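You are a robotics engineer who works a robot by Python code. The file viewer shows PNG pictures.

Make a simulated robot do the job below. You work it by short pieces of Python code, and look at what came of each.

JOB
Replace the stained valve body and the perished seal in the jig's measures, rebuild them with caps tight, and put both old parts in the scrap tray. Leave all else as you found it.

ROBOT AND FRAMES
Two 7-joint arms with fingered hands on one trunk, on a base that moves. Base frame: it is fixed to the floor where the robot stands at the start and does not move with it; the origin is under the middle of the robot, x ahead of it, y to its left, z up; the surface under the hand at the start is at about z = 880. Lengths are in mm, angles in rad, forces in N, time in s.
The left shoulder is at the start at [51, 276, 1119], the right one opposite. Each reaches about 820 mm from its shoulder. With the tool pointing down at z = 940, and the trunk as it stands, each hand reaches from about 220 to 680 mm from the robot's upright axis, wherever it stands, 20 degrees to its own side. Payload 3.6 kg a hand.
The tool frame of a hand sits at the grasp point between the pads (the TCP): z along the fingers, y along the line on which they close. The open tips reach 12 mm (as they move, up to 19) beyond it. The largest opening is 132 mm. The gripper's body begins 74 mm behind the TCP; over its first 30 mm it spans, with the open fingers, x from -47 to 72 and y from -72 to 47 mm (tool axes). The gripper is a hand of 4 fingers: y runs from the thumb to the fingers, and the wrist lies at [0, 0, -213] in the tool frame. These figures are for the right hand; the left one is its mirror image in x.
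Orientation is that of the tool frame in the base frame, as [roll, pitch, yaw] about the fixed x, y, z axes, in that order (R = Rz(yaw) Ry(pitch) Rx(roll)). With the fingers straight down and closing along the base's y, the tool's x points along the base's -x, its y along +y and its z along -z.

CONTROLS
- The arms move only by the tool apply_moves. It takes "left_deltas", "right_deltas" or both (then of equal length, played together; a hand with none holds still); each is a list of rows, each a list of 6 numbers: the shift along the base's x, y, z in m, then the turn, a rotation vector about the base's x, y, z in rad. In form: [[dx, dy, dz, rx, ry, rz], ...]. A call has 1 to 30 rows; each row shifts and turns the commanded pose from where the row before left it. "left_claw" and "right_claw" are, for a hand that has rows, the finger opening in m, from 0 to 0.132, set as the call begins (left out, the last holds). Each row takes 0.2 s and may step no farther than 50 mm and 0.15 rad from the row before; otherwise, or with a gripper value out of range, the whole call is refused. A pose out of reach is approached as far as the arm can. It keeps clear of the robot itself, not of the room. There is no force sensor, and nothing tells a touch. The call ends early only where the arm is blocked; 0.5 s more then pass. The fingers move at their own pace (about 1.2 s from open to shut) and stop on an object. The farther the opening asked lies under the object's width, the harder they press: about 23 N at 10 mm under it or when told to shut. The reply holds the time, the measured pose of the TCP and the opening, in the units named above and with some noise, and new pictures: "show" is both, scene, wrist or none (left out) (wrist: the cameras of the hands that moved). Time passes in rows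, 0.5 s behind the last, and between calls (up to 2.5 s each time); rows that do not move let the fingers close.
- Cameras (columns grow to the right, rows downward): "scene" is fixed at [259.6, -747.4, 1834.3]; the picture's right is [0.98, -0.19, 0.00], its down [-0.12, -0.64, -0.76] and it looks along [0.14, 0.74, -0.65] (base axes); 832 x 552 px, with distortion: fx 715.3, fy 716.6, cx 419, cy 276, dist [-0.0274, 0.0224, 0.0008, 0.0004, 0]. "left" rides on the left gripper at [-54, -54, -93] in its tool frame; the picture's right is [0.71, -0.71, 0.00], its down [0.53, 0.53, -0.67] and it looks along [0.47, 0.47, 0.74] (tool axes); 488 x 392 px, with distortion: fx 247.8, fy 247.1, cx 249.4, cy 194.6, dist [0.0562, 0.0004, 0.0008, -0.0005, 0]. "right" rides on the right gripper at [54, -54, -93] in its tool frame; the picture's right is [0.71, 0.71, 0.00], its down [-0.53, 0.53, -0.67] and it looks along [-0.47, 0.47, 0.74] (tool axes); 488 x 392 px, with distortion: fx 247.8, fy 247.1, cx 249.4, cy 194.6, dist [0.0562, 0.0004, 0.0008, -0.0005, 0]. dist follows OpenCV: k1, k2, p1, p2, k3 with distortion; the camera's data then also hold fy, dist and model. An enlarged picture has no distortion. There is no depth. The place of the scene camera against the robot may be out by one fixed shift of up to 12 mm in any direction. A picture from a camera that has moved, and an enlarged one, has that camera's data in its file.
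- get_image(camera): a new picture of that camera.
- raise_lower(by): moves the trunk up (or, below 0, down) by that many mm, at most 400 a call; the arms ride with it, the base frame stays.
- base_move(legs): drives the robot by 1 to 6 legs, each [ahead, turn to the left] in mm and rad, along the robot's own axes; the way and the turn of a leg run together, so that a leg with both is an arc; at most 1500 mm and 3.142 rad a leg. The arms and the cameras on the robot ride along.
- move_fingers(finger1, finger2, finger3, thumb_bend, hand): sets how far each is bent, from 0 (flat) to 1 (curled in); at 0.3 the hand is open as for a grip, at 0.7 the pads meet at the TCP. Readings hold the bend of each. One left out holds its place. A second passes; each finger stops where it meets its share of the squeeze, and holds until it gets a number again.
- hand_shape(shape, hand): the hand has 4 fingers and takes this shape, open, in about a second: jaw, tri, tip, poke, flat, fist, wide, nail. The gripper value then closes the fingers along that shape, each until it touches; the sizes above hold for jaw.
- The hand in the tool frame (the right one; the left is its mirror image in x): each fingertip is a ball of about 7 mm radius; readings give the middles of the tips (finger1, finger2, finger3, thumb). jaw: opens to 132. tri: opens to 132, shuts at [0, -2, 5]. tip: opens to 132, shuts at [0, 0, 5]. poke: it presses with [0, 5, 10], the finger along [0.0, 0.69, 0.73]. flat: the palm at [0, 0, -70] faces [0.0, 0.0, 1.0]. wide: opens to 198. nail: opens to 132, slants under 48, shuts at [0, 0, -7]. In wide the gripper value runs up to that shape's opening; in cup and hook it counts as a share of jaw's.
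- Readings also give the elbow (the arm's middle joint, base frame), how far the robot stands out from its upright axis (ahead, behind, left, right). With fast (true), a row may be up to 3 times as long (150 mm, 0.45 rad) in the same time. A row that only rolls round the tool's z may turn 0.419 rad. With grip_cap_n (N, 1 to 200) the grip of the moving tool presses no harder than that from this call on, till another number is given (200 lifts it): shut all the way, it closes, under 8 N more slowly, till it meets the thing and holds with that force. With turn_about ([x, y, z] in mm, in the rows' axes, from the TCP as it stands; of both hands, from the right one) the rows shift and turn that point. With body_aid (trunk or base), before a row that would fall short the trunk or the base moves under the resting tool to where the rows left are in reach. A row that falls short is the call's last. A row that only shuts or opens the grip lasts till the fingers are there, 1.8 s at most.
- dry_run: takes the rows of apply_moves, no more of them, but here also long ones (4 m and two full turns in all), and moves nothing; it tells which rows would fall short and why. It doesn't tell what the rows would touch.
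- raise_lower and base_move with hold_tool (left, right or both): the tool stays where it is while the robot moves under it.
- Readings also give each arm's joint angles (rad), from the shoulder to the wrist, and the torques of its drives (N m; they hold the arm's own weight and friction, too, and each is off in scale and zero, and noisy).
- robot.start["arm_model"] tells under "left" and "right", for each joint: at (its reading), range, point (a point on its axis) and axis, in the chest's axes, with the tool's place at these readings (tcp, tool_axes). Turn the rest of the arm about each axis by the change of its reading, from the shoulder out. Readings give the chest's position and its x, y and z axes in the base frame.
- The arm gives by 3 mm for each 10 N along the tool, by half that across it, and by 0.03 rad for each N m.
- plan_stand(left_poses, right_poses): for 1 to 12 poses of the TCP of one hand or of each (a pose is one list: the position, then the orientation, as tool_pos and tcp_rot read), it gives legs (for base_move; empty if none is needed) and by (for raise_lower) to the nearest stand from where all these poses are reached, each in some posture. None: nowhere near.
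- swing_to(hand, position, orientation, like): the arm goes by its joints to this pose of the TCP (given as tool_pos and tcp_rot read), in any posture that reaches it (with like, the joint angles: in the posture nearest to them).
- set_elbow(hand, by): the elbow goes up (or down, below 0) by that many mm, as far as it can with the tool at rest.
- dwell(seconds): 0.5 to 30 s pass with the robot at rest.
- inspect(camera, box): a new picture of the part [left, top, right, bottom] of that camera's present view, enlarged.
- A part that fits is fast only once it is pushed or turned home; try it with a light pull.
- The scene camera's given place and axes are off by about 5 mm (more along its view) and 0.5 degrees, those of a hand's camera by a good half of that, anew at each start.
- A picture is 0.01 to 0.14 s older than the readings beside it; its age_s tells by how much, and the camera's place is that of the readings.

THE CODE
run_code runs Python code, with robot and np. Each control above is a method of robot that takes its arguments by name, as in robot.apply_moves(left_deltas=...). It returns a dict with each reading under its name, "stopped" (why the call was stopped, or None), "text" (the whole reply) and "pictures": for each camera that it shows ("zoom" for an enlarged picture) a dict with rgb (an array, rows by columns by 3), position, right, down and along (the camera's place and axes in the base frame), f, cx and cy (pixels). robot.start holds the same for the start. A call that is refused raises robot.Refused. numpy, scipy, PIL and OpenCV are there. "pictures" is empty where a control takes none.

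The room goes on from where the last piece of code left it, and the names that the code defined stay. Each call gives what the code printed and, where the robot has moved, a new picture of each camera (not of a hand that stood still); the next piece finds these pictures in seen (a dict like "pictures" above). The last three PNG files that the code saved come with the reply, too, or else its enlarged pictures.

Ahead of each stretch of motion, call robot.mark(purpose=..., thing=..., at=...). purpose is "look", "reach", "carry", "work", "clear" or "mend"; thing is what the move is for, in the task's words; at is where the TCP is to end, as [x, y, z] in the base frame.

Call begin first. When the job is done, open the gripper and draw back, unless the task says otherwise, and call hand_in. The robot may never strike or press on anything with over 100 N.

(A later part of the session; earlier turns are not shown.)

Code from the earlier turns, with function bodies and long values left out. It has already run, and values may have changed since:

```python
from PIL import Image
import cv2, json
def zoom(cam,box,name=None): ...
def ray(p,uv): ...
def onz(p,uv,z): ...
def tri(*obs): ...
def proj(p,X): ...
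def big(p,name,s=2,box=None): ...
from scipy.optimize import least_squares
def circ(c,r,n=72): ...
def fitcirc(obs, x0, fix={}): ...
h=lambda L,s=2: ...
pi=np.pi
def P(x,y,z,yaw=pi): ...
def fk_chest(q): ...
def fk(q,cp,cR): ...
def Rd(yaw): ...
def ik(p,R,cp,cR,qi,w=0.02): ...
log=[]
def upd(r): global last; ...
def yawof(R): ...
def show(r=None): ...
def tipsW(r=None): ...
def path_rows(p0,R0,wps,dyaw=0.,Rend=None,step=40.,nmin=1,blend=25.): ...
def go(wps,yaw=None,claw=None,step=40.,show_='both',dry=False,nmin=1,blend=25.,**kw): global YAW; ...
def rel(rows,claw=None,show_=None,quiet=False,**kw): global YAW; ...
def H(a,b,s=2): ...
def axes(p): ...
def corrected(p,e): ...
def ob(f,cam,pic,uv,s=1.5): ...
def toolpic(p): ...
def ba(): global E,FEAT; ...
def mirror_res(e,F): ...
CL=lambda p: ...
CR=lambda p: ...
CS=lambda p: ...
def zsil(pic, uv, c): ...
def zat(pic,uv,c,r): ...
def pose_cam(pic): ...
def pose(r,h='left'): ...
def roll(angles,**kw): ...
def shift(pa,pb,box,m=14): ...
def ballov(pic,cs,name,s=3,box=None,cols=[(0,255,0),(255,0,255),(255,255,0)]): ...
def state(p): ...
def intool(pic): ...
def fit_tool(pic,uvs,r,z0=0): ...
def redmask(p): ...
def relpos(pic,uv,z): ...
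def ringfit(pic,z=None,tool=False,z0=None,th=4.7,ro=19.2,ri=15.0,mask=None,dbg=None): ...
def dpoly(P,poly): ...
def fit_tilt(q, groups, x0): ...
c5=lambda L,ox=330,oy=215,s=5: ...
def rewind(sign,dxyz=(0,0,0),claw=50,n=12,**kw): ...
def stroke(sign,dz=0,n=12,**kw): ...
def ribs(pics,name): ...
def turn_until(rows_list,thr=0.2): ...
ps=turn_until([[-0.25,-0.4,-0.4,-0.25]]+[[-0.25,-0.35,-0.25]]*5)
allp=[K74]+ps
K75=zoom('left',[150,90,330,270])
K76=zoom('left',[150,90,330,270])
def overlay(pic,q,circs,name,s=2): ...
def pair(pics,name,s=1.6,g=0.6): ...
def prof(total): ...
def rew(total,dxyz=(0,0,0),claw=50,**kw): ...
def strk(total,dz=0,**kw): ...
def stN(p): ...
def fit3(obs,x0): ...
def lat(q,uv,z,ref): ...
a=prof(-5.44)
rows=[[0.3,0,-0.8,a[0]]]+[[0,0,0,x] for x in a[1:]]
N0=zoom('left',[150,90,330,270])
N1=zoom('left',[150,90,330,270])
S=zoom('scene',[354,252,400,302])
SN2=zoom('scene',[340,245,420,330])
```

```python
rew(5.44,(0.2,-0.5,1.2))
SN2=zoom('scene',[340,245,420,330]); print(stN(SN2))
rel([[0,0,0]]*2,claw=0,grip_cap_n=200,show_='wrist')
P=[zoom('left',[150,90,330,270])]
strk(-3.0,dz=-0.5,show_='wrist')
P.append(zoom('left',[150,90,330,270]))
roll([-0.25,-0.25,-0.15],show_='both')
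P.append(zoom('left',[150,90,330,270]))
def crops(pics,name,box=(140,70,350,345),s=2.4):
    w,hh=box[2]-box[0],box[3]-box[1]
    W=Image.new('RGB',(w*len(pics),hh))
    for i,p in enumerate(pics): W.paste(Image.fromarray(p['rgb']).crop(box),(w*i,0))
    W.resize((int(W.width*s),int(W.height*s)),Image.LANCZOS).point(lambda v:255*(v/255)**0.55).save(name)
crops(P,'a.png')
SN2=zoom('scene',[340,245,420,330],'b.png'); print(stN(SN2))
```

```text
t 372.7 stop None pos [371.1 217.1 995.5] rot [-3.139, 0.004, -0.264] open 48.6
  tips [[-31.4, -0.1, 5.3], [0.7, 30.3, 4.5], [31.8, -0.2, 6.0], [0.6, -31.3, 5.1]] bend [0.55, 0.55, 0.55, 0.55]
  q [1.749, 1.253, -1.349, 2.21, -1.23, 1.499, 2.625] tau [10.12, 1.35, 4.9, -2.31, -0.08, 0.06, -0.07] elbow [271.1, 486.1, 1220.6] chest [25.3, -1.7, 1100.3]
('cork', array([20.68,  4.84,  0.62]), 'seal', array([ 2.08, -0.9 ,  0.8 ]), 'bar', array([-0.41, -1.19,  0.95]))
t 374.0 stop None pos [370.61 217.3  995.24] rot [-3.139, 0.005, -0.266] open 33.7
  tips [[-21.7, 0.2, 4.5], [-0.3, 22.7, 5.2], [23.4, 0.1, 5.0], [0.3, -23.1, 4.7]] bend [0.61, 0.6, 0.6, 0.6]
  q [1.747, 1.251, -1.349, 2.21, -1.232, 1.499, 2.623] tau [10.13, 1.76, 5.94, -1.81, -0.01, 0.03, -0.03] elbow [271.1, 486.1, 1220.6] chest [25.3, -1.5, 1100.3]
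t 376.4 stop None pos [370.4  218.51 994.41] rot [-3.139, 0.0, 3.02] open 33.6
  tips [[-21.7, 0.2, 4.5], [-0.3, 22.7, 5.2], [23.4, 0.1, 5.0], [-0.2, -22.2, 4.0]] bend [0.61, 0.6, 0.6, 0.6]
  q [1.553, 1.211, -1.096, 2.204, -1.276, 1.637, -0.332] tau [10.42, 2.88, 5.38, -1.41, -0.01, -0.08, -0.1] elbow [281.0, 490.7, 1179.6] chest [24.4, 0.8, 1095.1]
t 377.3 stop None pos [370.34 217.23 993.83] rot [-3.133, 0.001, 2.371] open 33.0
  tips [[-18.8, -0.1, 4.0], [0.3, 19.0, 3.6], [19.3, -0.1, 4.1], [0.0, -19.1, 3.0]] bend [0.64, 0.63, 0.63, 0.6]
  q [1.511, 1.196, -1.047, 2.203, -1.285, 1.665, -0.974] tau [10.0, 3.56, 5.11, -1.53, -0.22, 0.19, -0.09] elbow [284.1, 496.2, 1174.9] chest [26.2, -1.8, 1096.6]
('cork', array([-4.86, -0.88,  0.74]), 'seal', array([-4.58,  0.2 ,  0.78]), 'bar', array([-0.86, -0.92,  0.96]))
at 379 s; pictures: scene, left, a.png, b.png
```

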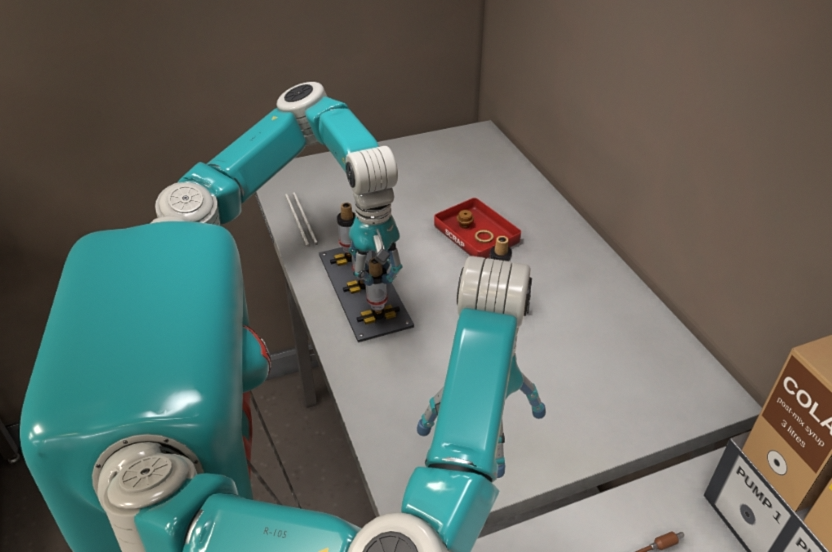

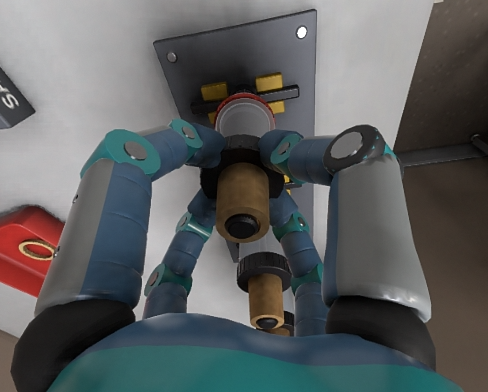

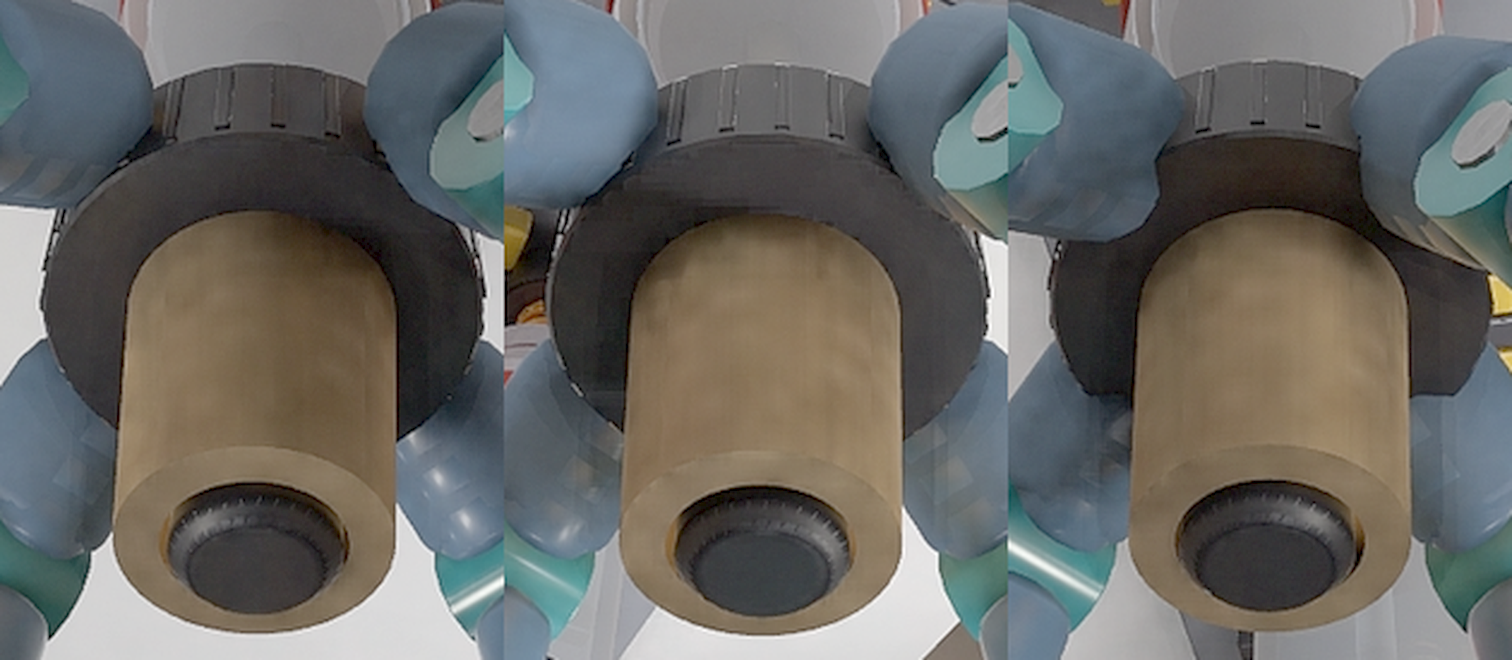

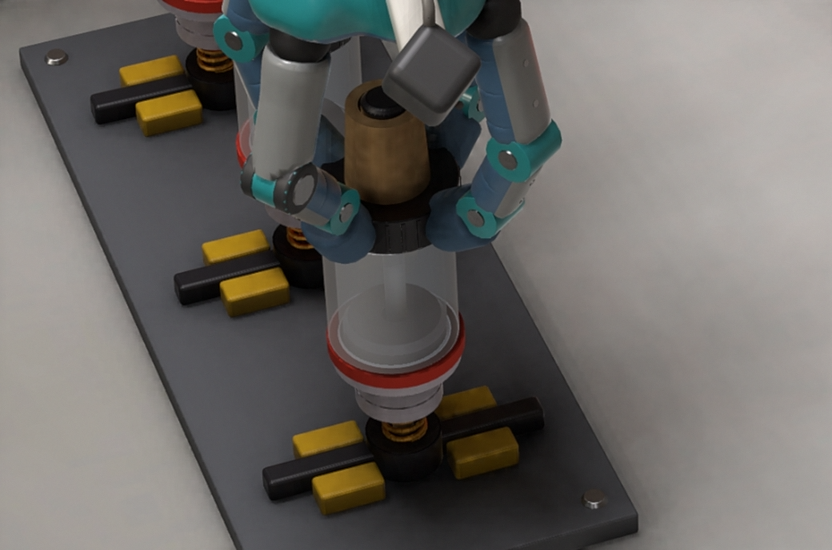

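```python
roll([-0.2,-0.19],show_='both')
P.append(zoom('left',[150,90,330,270]))
crops(P[1:],'a.png')
SN3=zoom('scene',[340,245,420,330]); print(stN(SN3))
pair([SN2,SN3],'b.png',s=1,g=0.7)
```

```text
t 380.0 stop None pos [370.76 218.13 994.96] rot [-3.137, 0.0, 1.983] open 32.2
  tips [[-18.8, -0.1, 4.0], [0.7, 18.6, 4.2], [19.3, -0.1, 4.1], [0.0, -19.1, 3.0]] bend [0.63, 0.63, 0.63, 0.6]
  q [1.482, 1.182, -1.007, 2.203, -1.293, 1.695, -1.353] tau [10.7, 2.82, 5.24, -1.52, -0.2, 0.21, -0.08] elbow [288.4, 489.9, 1165.5] chest [26.1, -1.7, 1096.6]
('cork', array([-7.2 , -1.6 ,  0.91]), 'seal', array([-2.14,  2.25,  0.8 ]), 'bar', array([-1.05, -1.02,  0.94]))
at 381 s; pictures: scene, left, a.png, b.png
```

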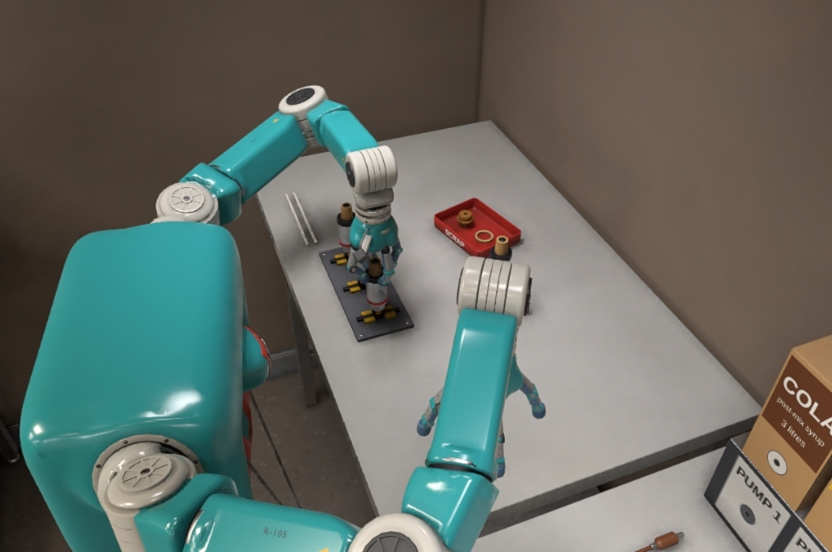

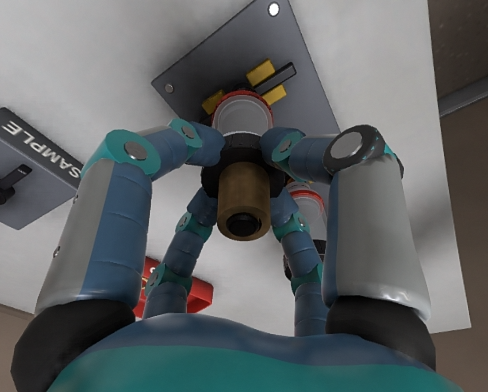

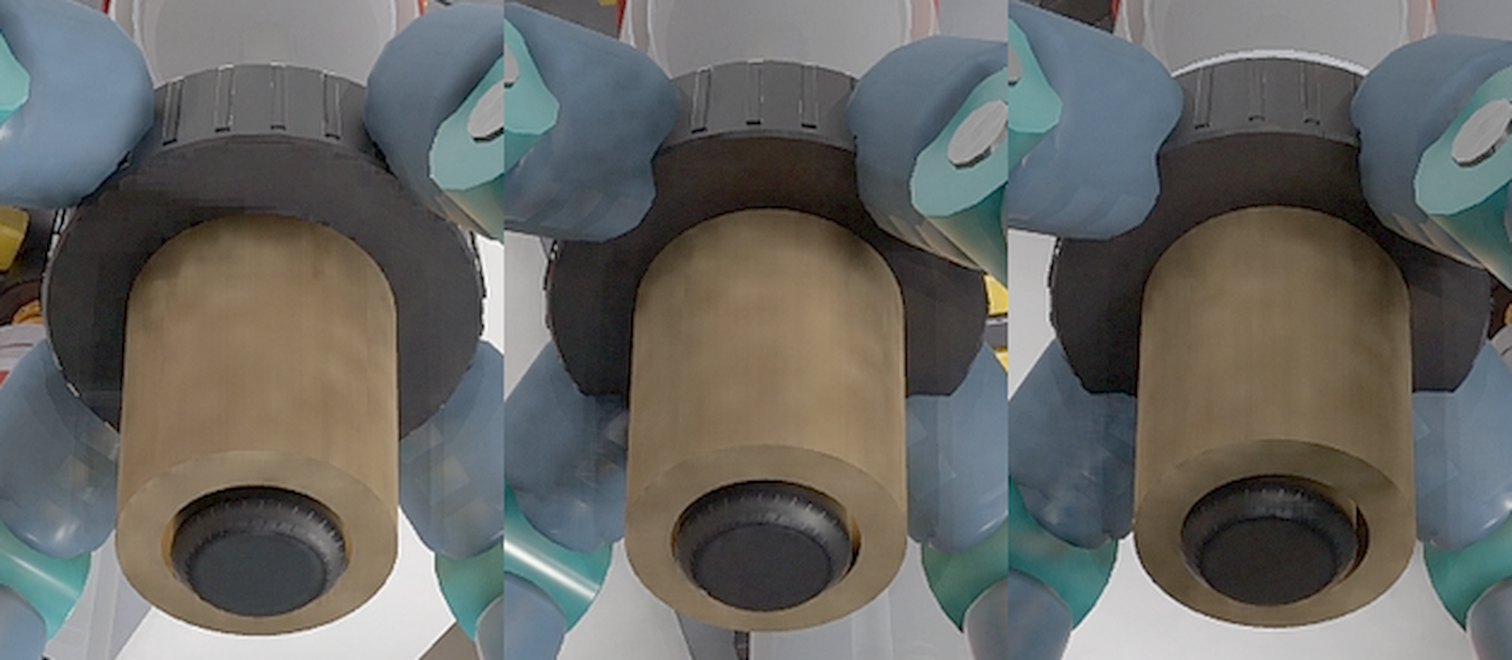

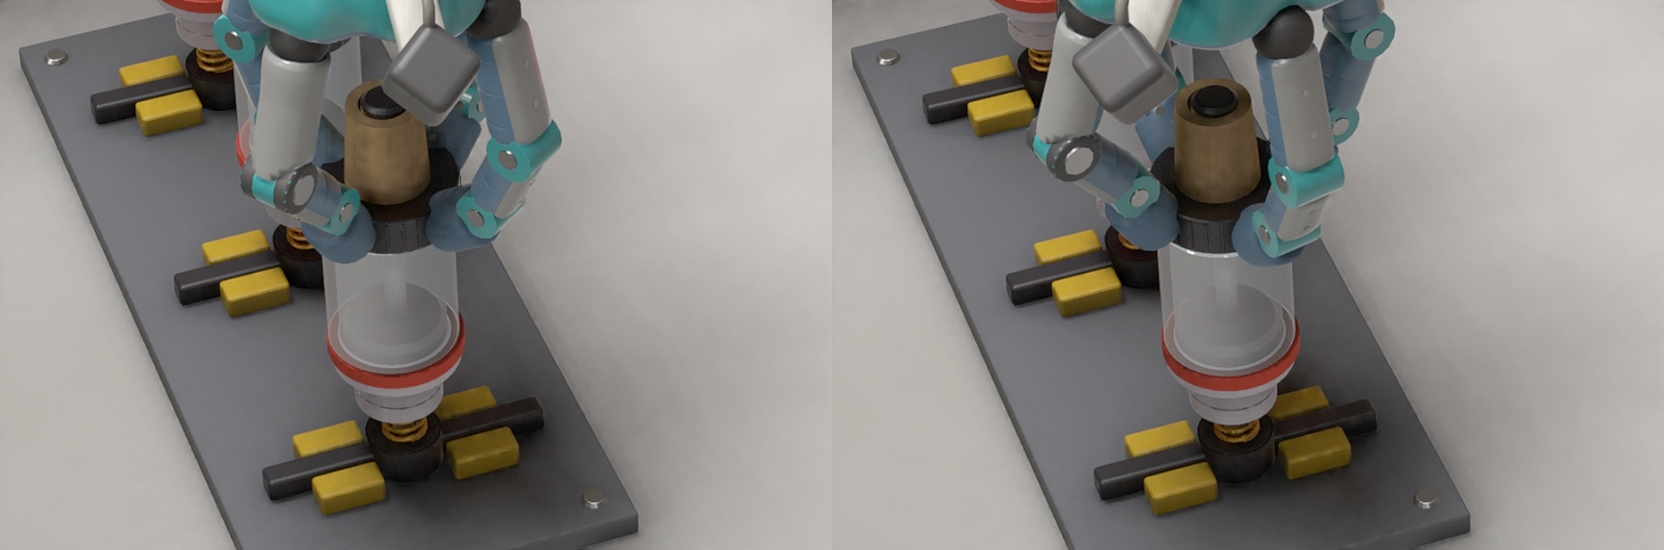

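```python
from scipy.ndimage import map_coordinates, gaussian_filter
def unwrap(pic,c,r0,r1,z0,z1,A,nz=60):
    q=intool(pic); t=np.linspace(0,1,nz)[:,None]; r=r0+(r1-r0)*t; z=z0+(z1-z0)*t
    ang=np.deg2rad(225)+A[None,:]
    X=np.stack([c[0]+r*np.cos(ang),c[1]+r*np.sin(ang),z+0*ang],-1).reshape(-1,3)
    u=proj(q,X); g=pic['rgb'].astype(float).mean(2)
    return map_coordinates(g,[u[:,1],u[:,0]],order=1).reshape(nz,len(A))
A=np.linspace(-1.2,1.2,241)
U=[]
for p in P:
    u=unwrap(p,(0,0),11.8,9.9,-3,-25,A); u=np.log(u+1); u=gaussian_filter(u,1.5)-gaussian_filter(u,12); U.append(u)
im=np.vstack([np.clip(128+u*1800,0,255) for u in U]).astype(np.uint8)
Image.fromarray(im).resize((241*4,im.shape[0]*4)).save('a.png')
for i in range(3):
    a=U[i][5:-5,80:160]; sc=[]
    for s in range(-70,71):
        b=U[i+1][5:-5,80+s:160+s]; sc.append(np.corrcoef(a.ravel(),b.ravel())[0,1])
    sc=np.array(sc); k=np.argsort(-sc)[:1]; print(i,(k-70)*0.01,sc[k],'at 0:',sc[70])
Rr=[unwrap(p,(0,0),19.5,19.5,1.5,8,np.linspace(-0.5,0.5,201),20).mean(0) for p in P]
import numpy.fft as F
for r_ in Rr:
    x=np.linspace(-0.5,0.5,201)[30:170]; y=(r_-gaussian_filter(r_,10))[30:170]
    e=np.abs(np.gradient(y)); e=e-e.mean()
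    per=np.linspace(0.17,0.32,151); c=np.array([np.sum(e*np.exp(2j*pi*x/pp)) for pp in per]); k=abs(c).argmax(); print(per[k],np.angle(c[k])/2/pi*per[k])
```

```text
0 [0.05] [0.6] at 0: 0.5868839625344142
1 [0.59] [0.85] at 0: 0.7286376217998249
2 [0.03] [0.84] at 0: 0.8305242950135034
0.21600000000000003 0.09180196006079261
0.22200000000000003 0.09002023957877833
0.22200000000000003 -0.02873623980272027
0.21900000000000003 -0.04554806441125859
at 381 s; pictures: a.png
```

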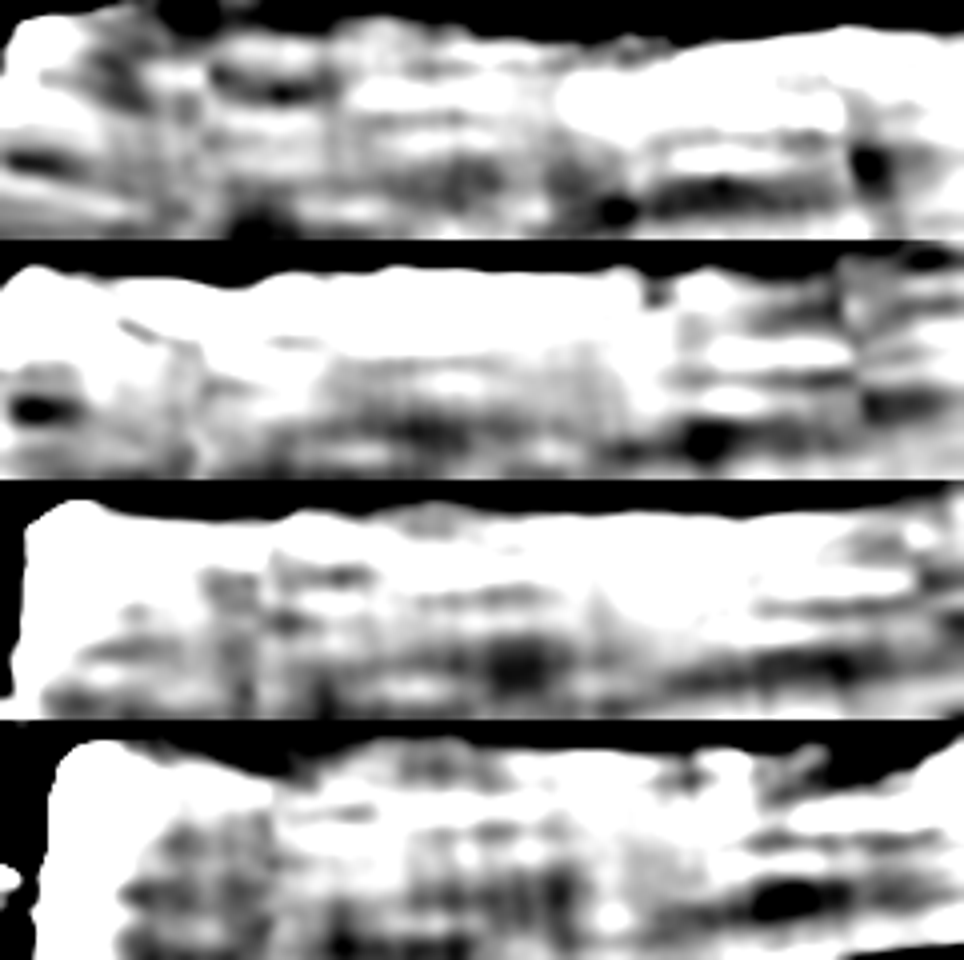

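```python
def cr(a,b): return (140+(a+.5)/2.4-.5,70+(b+.5)/2.4-.5)
tops=[[(255,447),(170,467),(113,535),(135,590),(255,633),(370,595),(395,540),(345,470)],
      [(258,451),(172,470),(116,538),(138,593),(258,635),(372,598),(398,543),(347,473)],
      [(264,446),(178,465),(122,533),(144,588),(264,631),(378,593),(403,538),(353,468)],
      [(268,441),(182,460),(125,528),(148,584),(268,627),(382,589),(407,534),(357,463)]]
A=np.linspace(-1.1,1.1,221); U=[]
for p,t in zip(P,tops):
    c,e=fitcirc([(intool(p),[cr(*x) for x in t])],[0,0,-27,9.7],{2:-27.5}); print(c,e)
    u=np.log(unwrap(p,c[:2],11.7,c[3],-5,-26,A,nz=84)+1); u=gaussian_filter(u,1.5,mode='nearest')-gaussian_filter(u,9,mode='nearest'); U.append(u)
im=np.vstack([np.clip(128+u*3000,0,255) for u in U]).astype(np.uint8)
Image.fromarray(im).resize((221*4,im.shape[0]*3)).save('a.png')
for i in range(3):
    a=U[i][12:-8,60:150]; best=[]
    for dz in range(-6,7):
        for s in range(-30,61):
            b=U[i+1][12+dz:84-8+dz,60+s:150+s]; best.append((np.corrcoef(a.ravel(),b.ravel())[0,1],s*0.01,dz))
    best.sort(reverse=True); print(i,np.round(best[:2],2).tolist())
W=Image.new('RGB',(1500,900))
for i,s in enumerate([SN2,SN3]):
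    W.paste(Image.fromarray(s['rgb']).crop((325,75,450,265)).resize((592,900),Image.LANCZOS).point(lambda v:255*(v/255)**0.55),(i*750,0))
W.save('b.png')
```

```text
[  0.35  -0.05 -27.5   10.18] 0.09
[  0.7    0.03 -27.5   10.17] 0.1
[  0.64  -0.63 -27.5   10.13] 0.07
[  0.49  -1.17 -27.5   10.12] 0.07
0 [[0.63, 0.01, 0.0], [0.63, 0.01, 1.0]]
1 [[0.68, 0.06, 0.0], [0.67, 0.05, 0.0]]
2 [[0.74, 0.0, 0.0], [0.74, -0.01, 0.0]]
at 381 s; pictures: a.png, b.png
```

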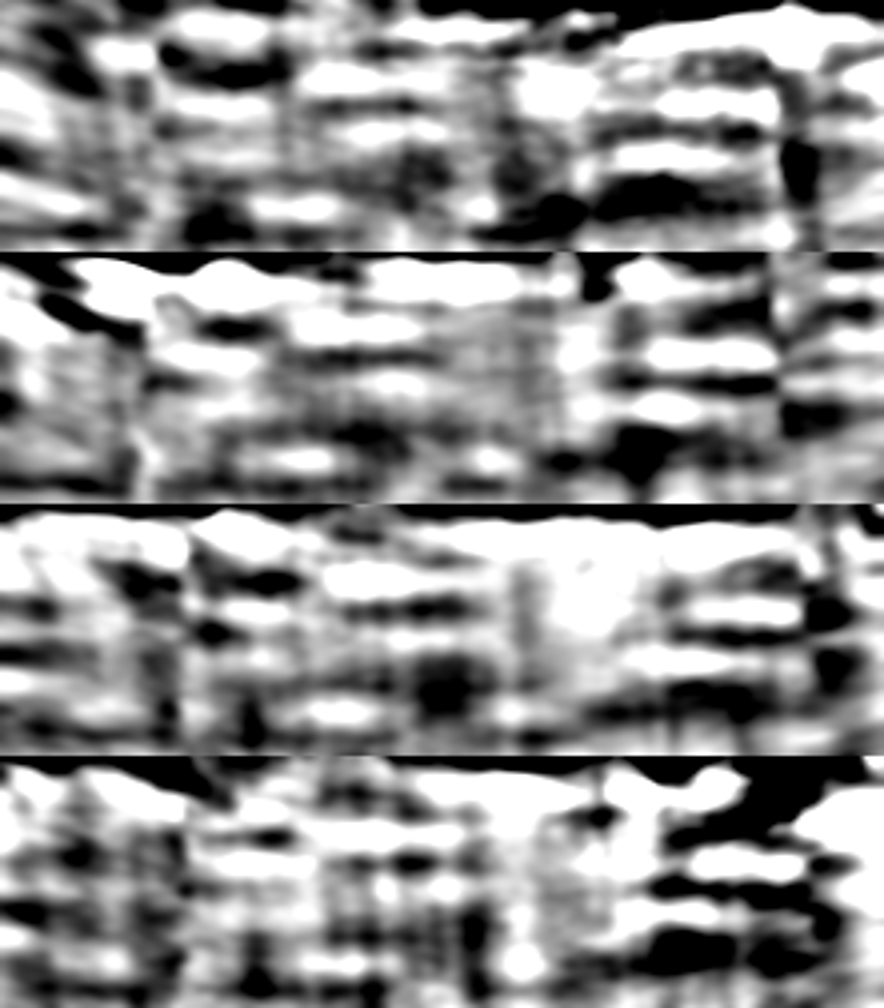

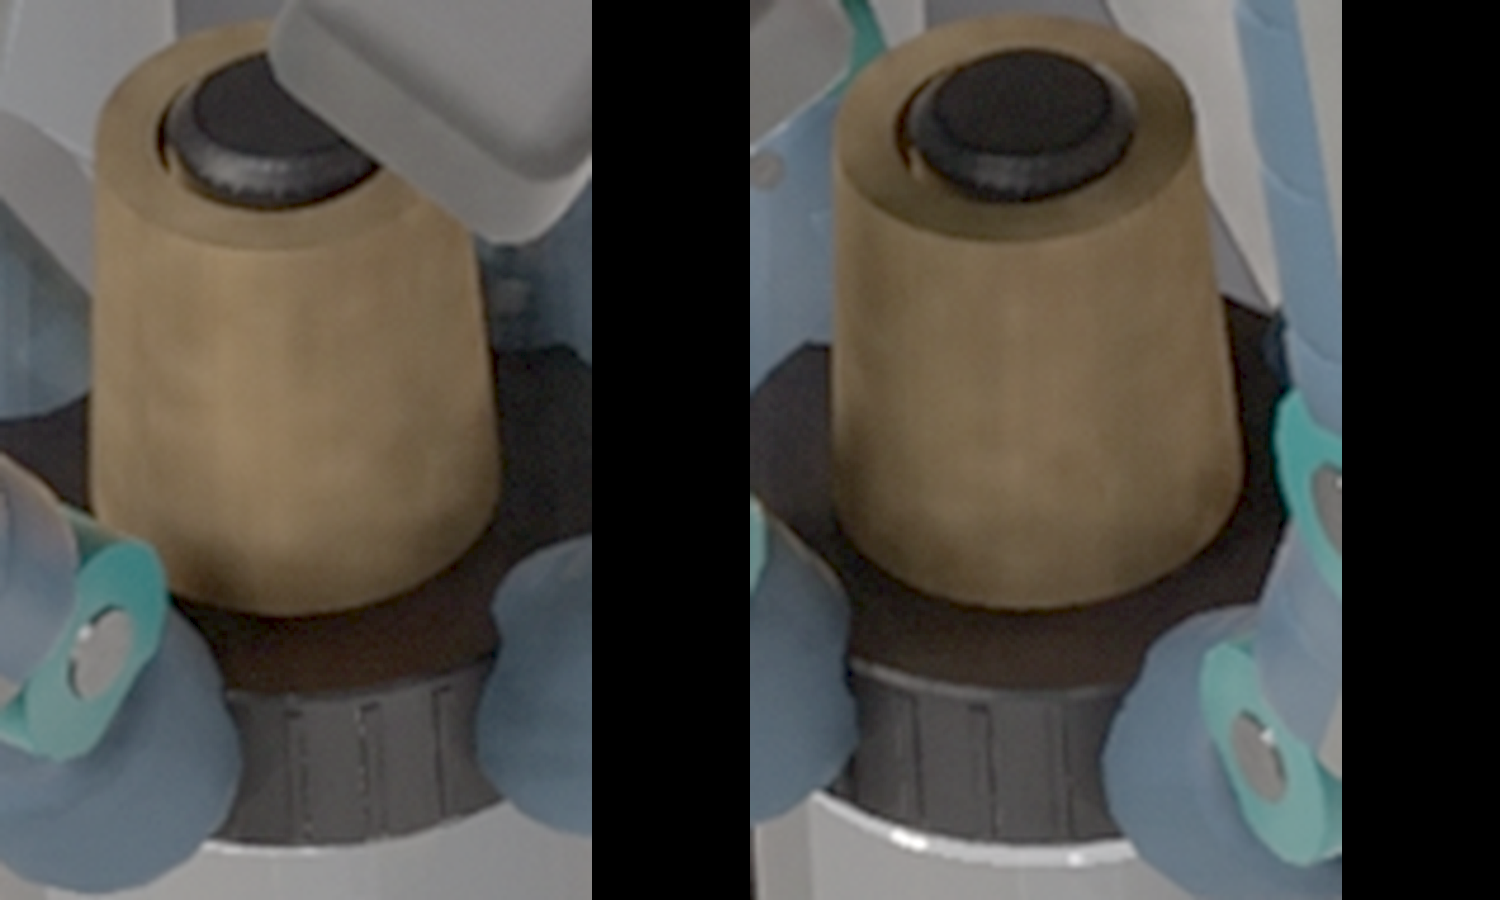

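```python
for l in log:
    if 165<l['time']<223:
        t=np.array(l['left_fingertips']); print(l['time'],l['left_tool_pos'][2],'yaw',l['left_tcp_rot'][2],'q7',l['left_joint angles'][6],'tau7',l['left_joint torques'][6],'open',l['left_opening'],'r',np.round(np.hypot(t[:,0],t[:,1]).mean(),1))
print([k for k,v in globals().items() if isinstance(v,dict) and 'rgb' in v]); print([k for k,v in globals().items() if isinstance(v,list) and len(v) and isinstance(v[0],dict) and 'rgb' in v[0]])
def c16(a,b,off=0): return ((a-off+.5)/1.6-.5,(b+.5)/1.6-.5)
U=[]
for p,t in [(K75,[c16(*x) for x in [(395,404),(330,420),(301,465),(330,510),(395,528),(460,510),(487,470),(460,422)]]),(K76,[c16(*x,off=781) for x in [(1165,417),(1100,433),(1070,477),(1100,522),(1165,540),(1230,522),(1258,482),(1230,435)]])]:
    c,e=fitcirc([(intool(p),t)],[0,0,-27,10.15],{3:10.15}); print(c,e)
    u=np.log(unwrap(p,c[:2],11.7,c[3],c[2]+22.5,c[2]+1.5,A,nz=84)+1); u=gaussian_filter(u,1.5,mode='nearest')-gaussian_filter(u,9,mode='nearest'); U.append(u)
im=np.vstack([np.clip(128+u*3000,0,255) for u in U]).astype(np.uint8)
Image.fromarray(im).resize((221*4,im.shape[0]*3)).save('a.png')
```

```text
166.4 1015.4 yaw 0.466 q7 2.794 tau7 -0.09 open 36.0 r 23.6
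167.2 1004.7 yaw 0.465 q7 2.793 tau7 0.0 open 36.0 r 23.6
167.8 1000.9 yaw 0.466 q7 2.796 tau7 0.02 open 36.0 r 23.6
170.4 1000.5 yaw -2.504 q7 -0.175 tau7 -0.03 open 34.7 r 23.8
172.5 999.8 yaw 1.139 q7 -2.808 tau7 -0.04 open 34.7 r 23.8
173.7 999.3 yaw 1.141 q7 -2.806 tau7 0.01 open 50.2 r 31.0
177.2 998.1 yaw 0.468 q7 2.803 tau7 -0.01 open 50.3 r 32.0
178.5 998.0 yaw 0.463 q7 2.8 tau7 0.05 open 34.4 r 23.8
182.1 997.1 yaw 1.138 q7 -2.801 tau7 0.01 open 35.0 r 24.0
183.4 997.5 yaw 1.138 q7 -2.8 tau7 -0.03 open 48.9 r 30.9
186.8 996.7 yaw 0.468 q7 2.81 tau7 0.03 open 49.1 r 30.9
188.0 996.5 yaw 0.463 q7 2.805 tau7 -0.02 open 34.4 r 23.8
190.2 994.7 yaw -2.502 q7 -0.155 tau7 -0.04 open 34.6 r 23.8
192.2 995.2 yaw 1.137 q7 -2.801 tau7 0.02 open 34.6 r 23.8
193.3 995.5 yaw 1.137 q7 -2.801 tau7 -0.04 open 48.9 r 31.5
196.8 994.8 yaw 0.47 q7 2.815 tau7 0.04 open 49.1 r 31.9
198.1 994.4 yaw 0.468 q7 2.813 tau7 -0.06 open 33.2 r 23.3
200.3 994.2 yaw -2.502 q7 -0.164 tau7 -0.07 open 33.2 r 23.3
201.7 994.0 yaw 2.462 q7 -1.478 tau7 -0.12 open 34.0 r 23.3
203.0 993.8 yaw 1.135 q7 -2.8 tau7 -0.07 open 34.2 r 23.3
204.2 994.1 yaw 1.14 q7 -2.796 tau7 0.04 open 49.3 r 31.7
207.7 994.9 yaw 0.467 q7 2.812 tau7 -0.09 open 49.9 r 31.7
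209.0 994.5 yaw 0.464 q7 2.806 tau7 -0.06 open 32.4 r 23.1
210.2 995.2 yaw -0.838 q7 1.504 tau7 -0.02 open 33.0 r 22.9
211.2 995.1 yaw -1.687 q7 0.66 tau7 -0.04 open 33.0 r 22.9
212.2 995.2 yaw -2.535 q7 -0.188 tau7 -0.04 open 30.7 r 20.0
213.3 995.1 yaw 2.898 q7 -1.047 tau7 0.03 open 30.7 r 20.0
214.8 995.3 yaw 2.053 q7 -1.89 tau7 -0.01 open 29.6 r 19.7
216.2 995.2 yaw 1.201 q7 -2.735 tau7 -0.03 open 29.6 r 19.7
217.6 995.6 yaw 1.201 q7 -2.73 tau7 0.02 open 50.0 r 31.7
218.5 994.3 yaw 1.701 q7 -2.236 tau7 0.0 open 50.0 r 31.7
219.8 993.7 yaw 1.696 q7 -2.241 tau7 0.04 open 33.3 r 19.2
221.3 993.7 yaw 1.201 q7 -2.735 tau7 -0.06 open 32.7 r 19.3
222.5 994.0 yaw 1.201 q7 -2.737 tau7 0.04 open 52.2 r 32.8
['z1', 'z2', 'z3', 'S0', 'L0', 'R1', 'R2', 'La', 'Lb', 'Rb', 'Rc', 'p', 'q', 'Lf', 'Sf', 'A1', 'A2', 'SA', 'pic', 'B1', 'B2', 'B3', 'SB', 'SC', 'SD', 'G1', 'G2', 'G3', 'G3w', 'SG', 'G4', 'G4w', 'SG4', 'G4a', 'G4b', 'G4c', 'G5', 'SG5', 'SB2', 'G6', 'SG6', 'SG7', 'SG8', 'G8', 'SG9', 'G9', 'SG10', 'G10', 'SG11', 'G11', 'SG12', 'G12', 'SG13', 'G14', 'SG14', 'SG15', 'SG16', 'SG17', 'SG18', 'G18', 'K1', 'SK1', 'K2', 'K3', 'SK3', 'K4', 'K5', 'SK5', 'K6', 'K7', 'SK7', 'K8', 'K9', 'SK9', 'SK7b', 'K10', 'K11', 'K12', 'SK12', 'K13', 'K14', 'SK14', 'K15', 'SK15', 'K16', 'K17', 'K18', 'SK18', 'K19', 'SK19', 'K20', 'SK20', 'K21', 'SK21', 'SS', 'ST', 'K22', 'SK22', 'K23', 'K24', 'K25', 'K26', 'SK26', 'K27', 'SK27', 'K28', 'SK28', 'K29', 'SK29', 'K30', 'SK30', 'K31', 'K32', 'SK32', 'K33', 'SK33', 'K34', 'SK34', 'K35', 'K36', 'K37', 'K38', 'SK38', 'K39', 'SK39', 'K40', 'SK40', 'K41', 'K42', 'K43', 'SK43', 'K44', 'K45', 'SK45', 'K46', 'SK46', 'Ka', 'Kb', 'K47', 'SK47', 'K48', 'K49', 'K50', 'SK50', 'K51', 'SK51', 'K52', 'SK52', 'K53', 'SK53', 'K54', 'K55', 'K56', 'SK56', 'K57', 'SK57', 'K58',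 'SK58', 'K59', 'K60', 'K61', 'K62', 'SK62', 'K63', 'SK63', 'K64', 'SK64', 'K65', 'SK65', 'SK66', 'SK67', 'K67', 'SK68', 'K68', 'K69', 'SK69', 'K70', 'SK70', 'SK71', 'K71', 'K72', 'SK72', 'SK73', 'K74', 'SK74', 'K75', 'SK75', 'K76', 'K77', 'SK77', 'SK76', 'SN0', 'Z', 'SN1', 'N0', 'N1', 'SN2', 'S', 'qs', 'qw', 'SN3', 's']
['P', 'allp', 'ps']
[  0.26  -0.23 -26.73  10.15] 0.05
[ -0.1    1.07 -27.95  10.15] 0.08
at 381 s; pictures: a.png
```

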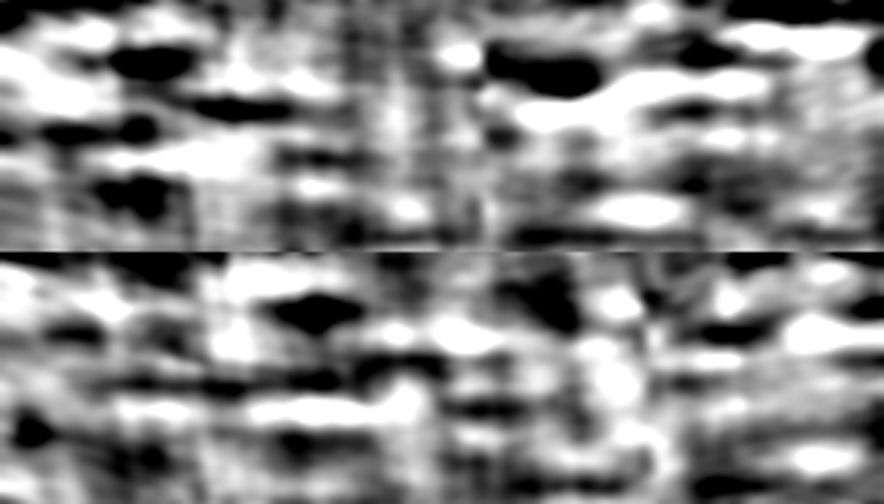

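```python
def yw(p): return round(float(yawof(pose_cam(p)[1])),3)
for k in ['K59','K60','K61','K62','K63','K64','K65','K67','K68','K69','K70','K71','K72','K74','K75','K76','K77']:
    p=globals()[k]; print(k,yw(p),round(p['f']),p['rgb'].shape,np.round(pose_cam(p)[0],1))
print('allp',[(yw(p),round(p['f'])) for p in allp]); print('ps',[(yw(p),round(p['f'])) for p in ps])
crops(allp,'a.png',s=1.6)
```

```text
K59 0.274 542 (392, 488, 3) [455.5 468.  899.2]
K60 0.274 542 (392, 488, 3) [455.3 470.  893. ]
K61 0.273 542 (392, 488, 3) [455.3 469.9 893. ]
K62 0.465 469 (392, 488, 3) [ 338.1  394.2 1015. ]
K63 0.465 469 (392, 488, 3) [ 338.7  395.2 1005.2]
K64 0.466 469 (392, 488, 3) [ 339.3  395.3 1001. ]
K65 -2.503 469 (392, 488, 3) [ 337.9  395.4 1000.7]
K67 1.138 542 (392, 488, 3) [338.  394.7 996.8]
K68 0.461 542 (392, 488, 3) [338.  393.3 996.3]
K69 -2.502 542 (392, 488, 3) [336.7 392.7 997.4]
K70 1.138 542 (392, 488, 3) [339.  395.2 996.4]
K71 0.469 542 (392, 488, 3) [336.8 393.6 995.1]
K72 -2.503 542 (392, 488, 3) [337.4 395.4 995.5]
K74 0.463 542 (392, 488, 3) [338.1 393.9 993.6]
K75 1.202 542 (392, 488, 3) [338.5 393.5 995.8]
K76 1.2 542 (392, 488, 3) [339.  394.9 994. ]
K77 1.2 542 (392, 488, 3) [338.9 394.9 993.8]
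allp [(0.463, 542), (-0.838, 542), (-1.686, 542), (-2.534, 542), (2.899, 542), (2.054, 542), (1.204, 542)]
ps [(-0.838, 542), (-1.686, 542), (-2.534, 542), (2.899, 542), (2.054, 542), (1.204, 542)]
at 381 s; pictures: none, as the robot has not moved
```

```python
def corkfit(pic,z0=-27.):
    im=cv2.GaussianBlur(pic['rgb'],(3,3),0).astype(float); m=((im[...,0]-im[...,2])/(im.sum(2)+20)>0.075).astype(np.uint8)
    m[:120]=0; m=cv2.morphologyEx(m,cv2.MORPH_OPEN,np.ones((5,5),np.uint8))
    n,lab,st,_=cv2.connectedComponentsWithStats(m); 
    k=1+np.argmax([st[i,4] if abs(st[i,0]+st[i,2]/2-245)<40 else 0 for i in range(1,n)])
    cs,_=cv2.findContours((lab==k).astype(np.uint8),cv2.RETR_EXTERNAL,cv2.CHAIN_APPROX_NONE); o=max(cs,key=len)[:,0].astype(float)[::4]
    q=intool(pic); rays=np.array([ray(q,u)[1] for u in o]); P0=np.array(q['position'])
    def res(x):
        return np.min([np.hypot(*((P0+rays*((x[2]+26.5*t-P0[2])/rays[:,2])[:,None])[:,:2]-x[:2]).T)-(10.1+2.0*t) for t in np.linspace(0,1,25)],0)
    s=least_squares(res,[0,0,z0],loss='soft_l1',f_scale=0.1); return s.x,np.median(abs(s.fun))
A=np.linspace(-1.2,1.2,241)
def grain(p):
    c,e=corkfit(p); u=np.log(unwrap(p,c[:2],11.9,10.2,c[2]+23.5,c[2]+1.5,A,nz=66)+1)
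    return gaussian_filter(u,1.3,mode='nearest')-gaussian_filter(u,8,mode='nearest'),c,e
def sheet(pics,name):
    U=[]
    for p in pics:
        u,c,e=grain(p); U.append(u); print(yw(p),np.round(c,1),round(e,2))
    im=np.vstack([np.vstack([np.clip(128+u*2600,0,255),np.zeros((2,len(A)))]) for u in U]).astype(np.uint8)
    Image.fromarray(im).resize((len(A)*4,im.shape[0]*2)).save(name); return U
UF=sheet(allp+[K75,K76],'c.png')
crops(allp[2:],'d.png',s=1.5)
```

```text
0.463 [  1.3   1.3 -27. ] 0.11
-0.838 [  1.5   1.5 -27. ] 0.15
-1.686 [  1.    1.1 -27.6] 0.13
-2.534 [ -8.4  -8.3 -47.7] 1.98
2.899 [  1.9   1.2 -25.2] 0.11
2.054 [  1.7   1.7 -25.6] 0.14
1.204 [  1.3   1.7 -25.8] 0.1
1.202 [  1.2   0.9 -25.6] 0.09
1.2 [  0.5   1.7 -27.3] 0.09
at 381 s; pictures: c.png, d.png
```

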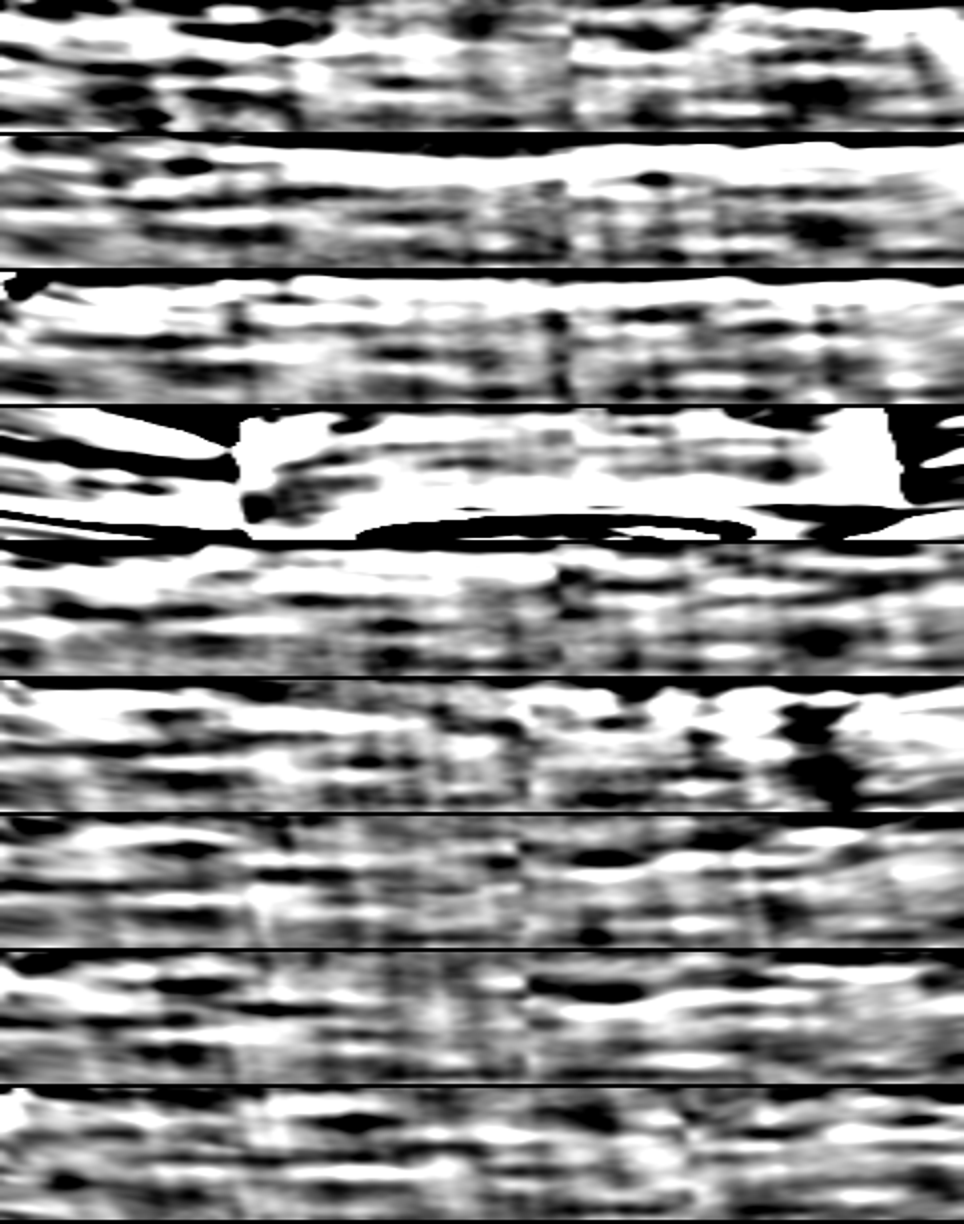

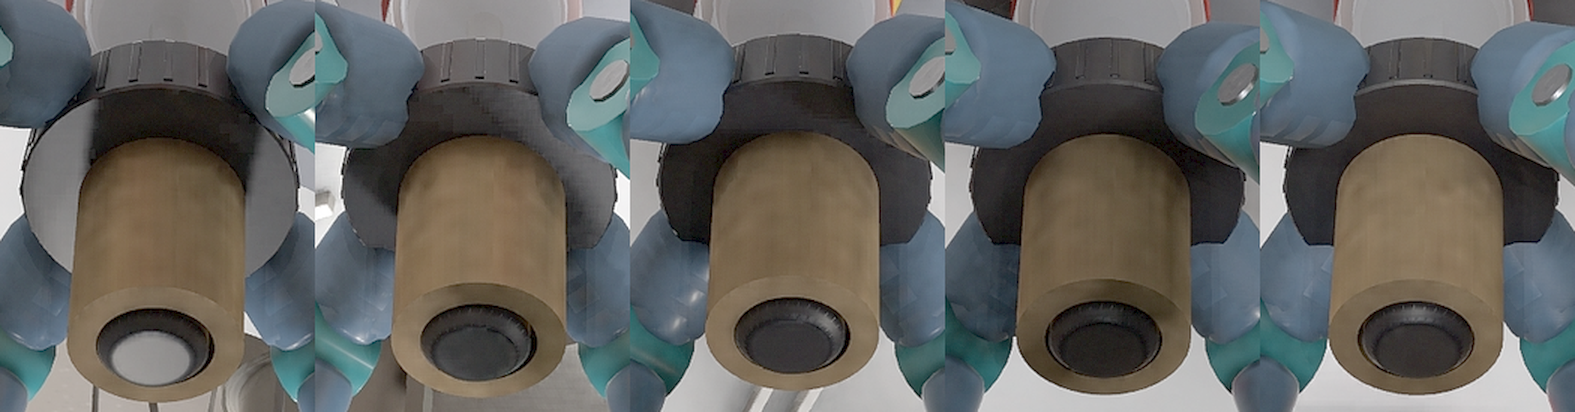

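```python
rel([[0,0,0]],claw=48,show_='both')
Q=[zoom('left',[150,90,330,270])]; SQ=[zoom('scene',[340,245,420,330])]; print(stN(SQ[-1]))
rel([[0.3,-0.3,-0.8,0.14],[0,0,0,0.30]],quiet=True)
rel([[0,0,0]]*2,claw=0,grip_cap_n=8,show_='both')
Q.append(zoom('left',[150,90,330,270])); SQ.append(zoom('scene',[340,245,420,330])); print(stN(SQ[-1]))
roll([-0.11,-0.11,-0.11],show_='both')
Q.append(zoom('left',[150,90,330,270])); SQ.append(zoom('scene',[340,245,420,330])); print(stN(SQ[-1]))
UQ=sheet([P[-1]]+Q,'a.png'); crops(Q,'b.png'); pair(SQ[1:],'c.png',s=1,g=0.7)
```

```text
t 383.9 stop None pos [371.2  217.67 995.8 ] rot [-3.137, -0.002, 1.981] open 49.3
  tips [[-30.5, -0.5, 5.2], [0.3, 30.5, 4.1], [30.7, 0.3, 5.0], [-0.2, -30.4, 5.0]] bend [0.55, 0.55, 0.55, 0.55]
  q [1.482, 1.18, -1.007, 2.203, -1.293, 1.696, -1.354] tau [9.84, 3.73, 5.42, -1.3, -0.18, 0.01, -0.03] elbow [287.2, 489.6, 1167.4] chest [26.1, -1.8, 1096.6]
('cork', array([-3.92,  0.74,  0.91]), 'seal', array([-0.26,  2.94,  0.8 ]), 'bar', array([-0.91,  0.12,  0.96]))
t 386.0 stop None pos [370.55 217.89 993.38] rot [-3.139, 0.001, 2.417] open 36.7
  tips [[-23.6, 0.2, 4.6], [0.4, 23.6, 5.1], [23.1, 0.4, 4.5], [0.4, -24.0, 4.7]] bend [0.6, 0.61, 0.6, 0.58]
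  q [1.518, 1.197, -1.058, 2.206, -1.29, 1.66, -0.925] tau [10.45, 3.83, 5.83, -1.63, -0.02, 0.11, -0.07] elbow [285.3, 489.4, 1170.6] chest [26.1, -1.8, 1096.1]
('cork', array([-3.15,  1.55,  0.75]), 'seal', array([0.56, 3.71, 0.77]), 'bar', array([-0.87,  0.22,  0.97]))
t 387.0 stop None pos [370.12 218.51 993.67] rot [-3.136, 0.0, 2.097] open 36.2
  tips [[-23.6, 0.2, 4.6], [0.4, 23.6, 5.1], [23.1, 0.4, 4.5], [0.4, -24.0, 4.7]] bend [0.6, 0.61, 0.6, 0.59]
  q [1.491, 1.187, -1.023, 2.201, -1.293, 1.684, -1.244] tau [10.09, 3.37, 5.54, -1.9, 0.02, 0.04, -0.23] elbow [286.4, 490.9, 1166.9] chest [26.2, -1.8, 1096.2]
('cork', array([-1.71,  1.73,  0.76]), 'seal', array([-0.27,  2.95,  0.8 ]), 'bar', array([-1.28, -1.02,  0.93]))
1.979 [ -0.   -1.5 -27.7] 0.21
1.979 [ -1.1  -1.8 -27.7] 0.31
2.419 [ -3.1  -5.2 -31.8] 0.87
2.096 [ -4.5  -7.  -33.3] 0.85
at 387 s; pictures: scene, left, a.png, b.png, c.png
```

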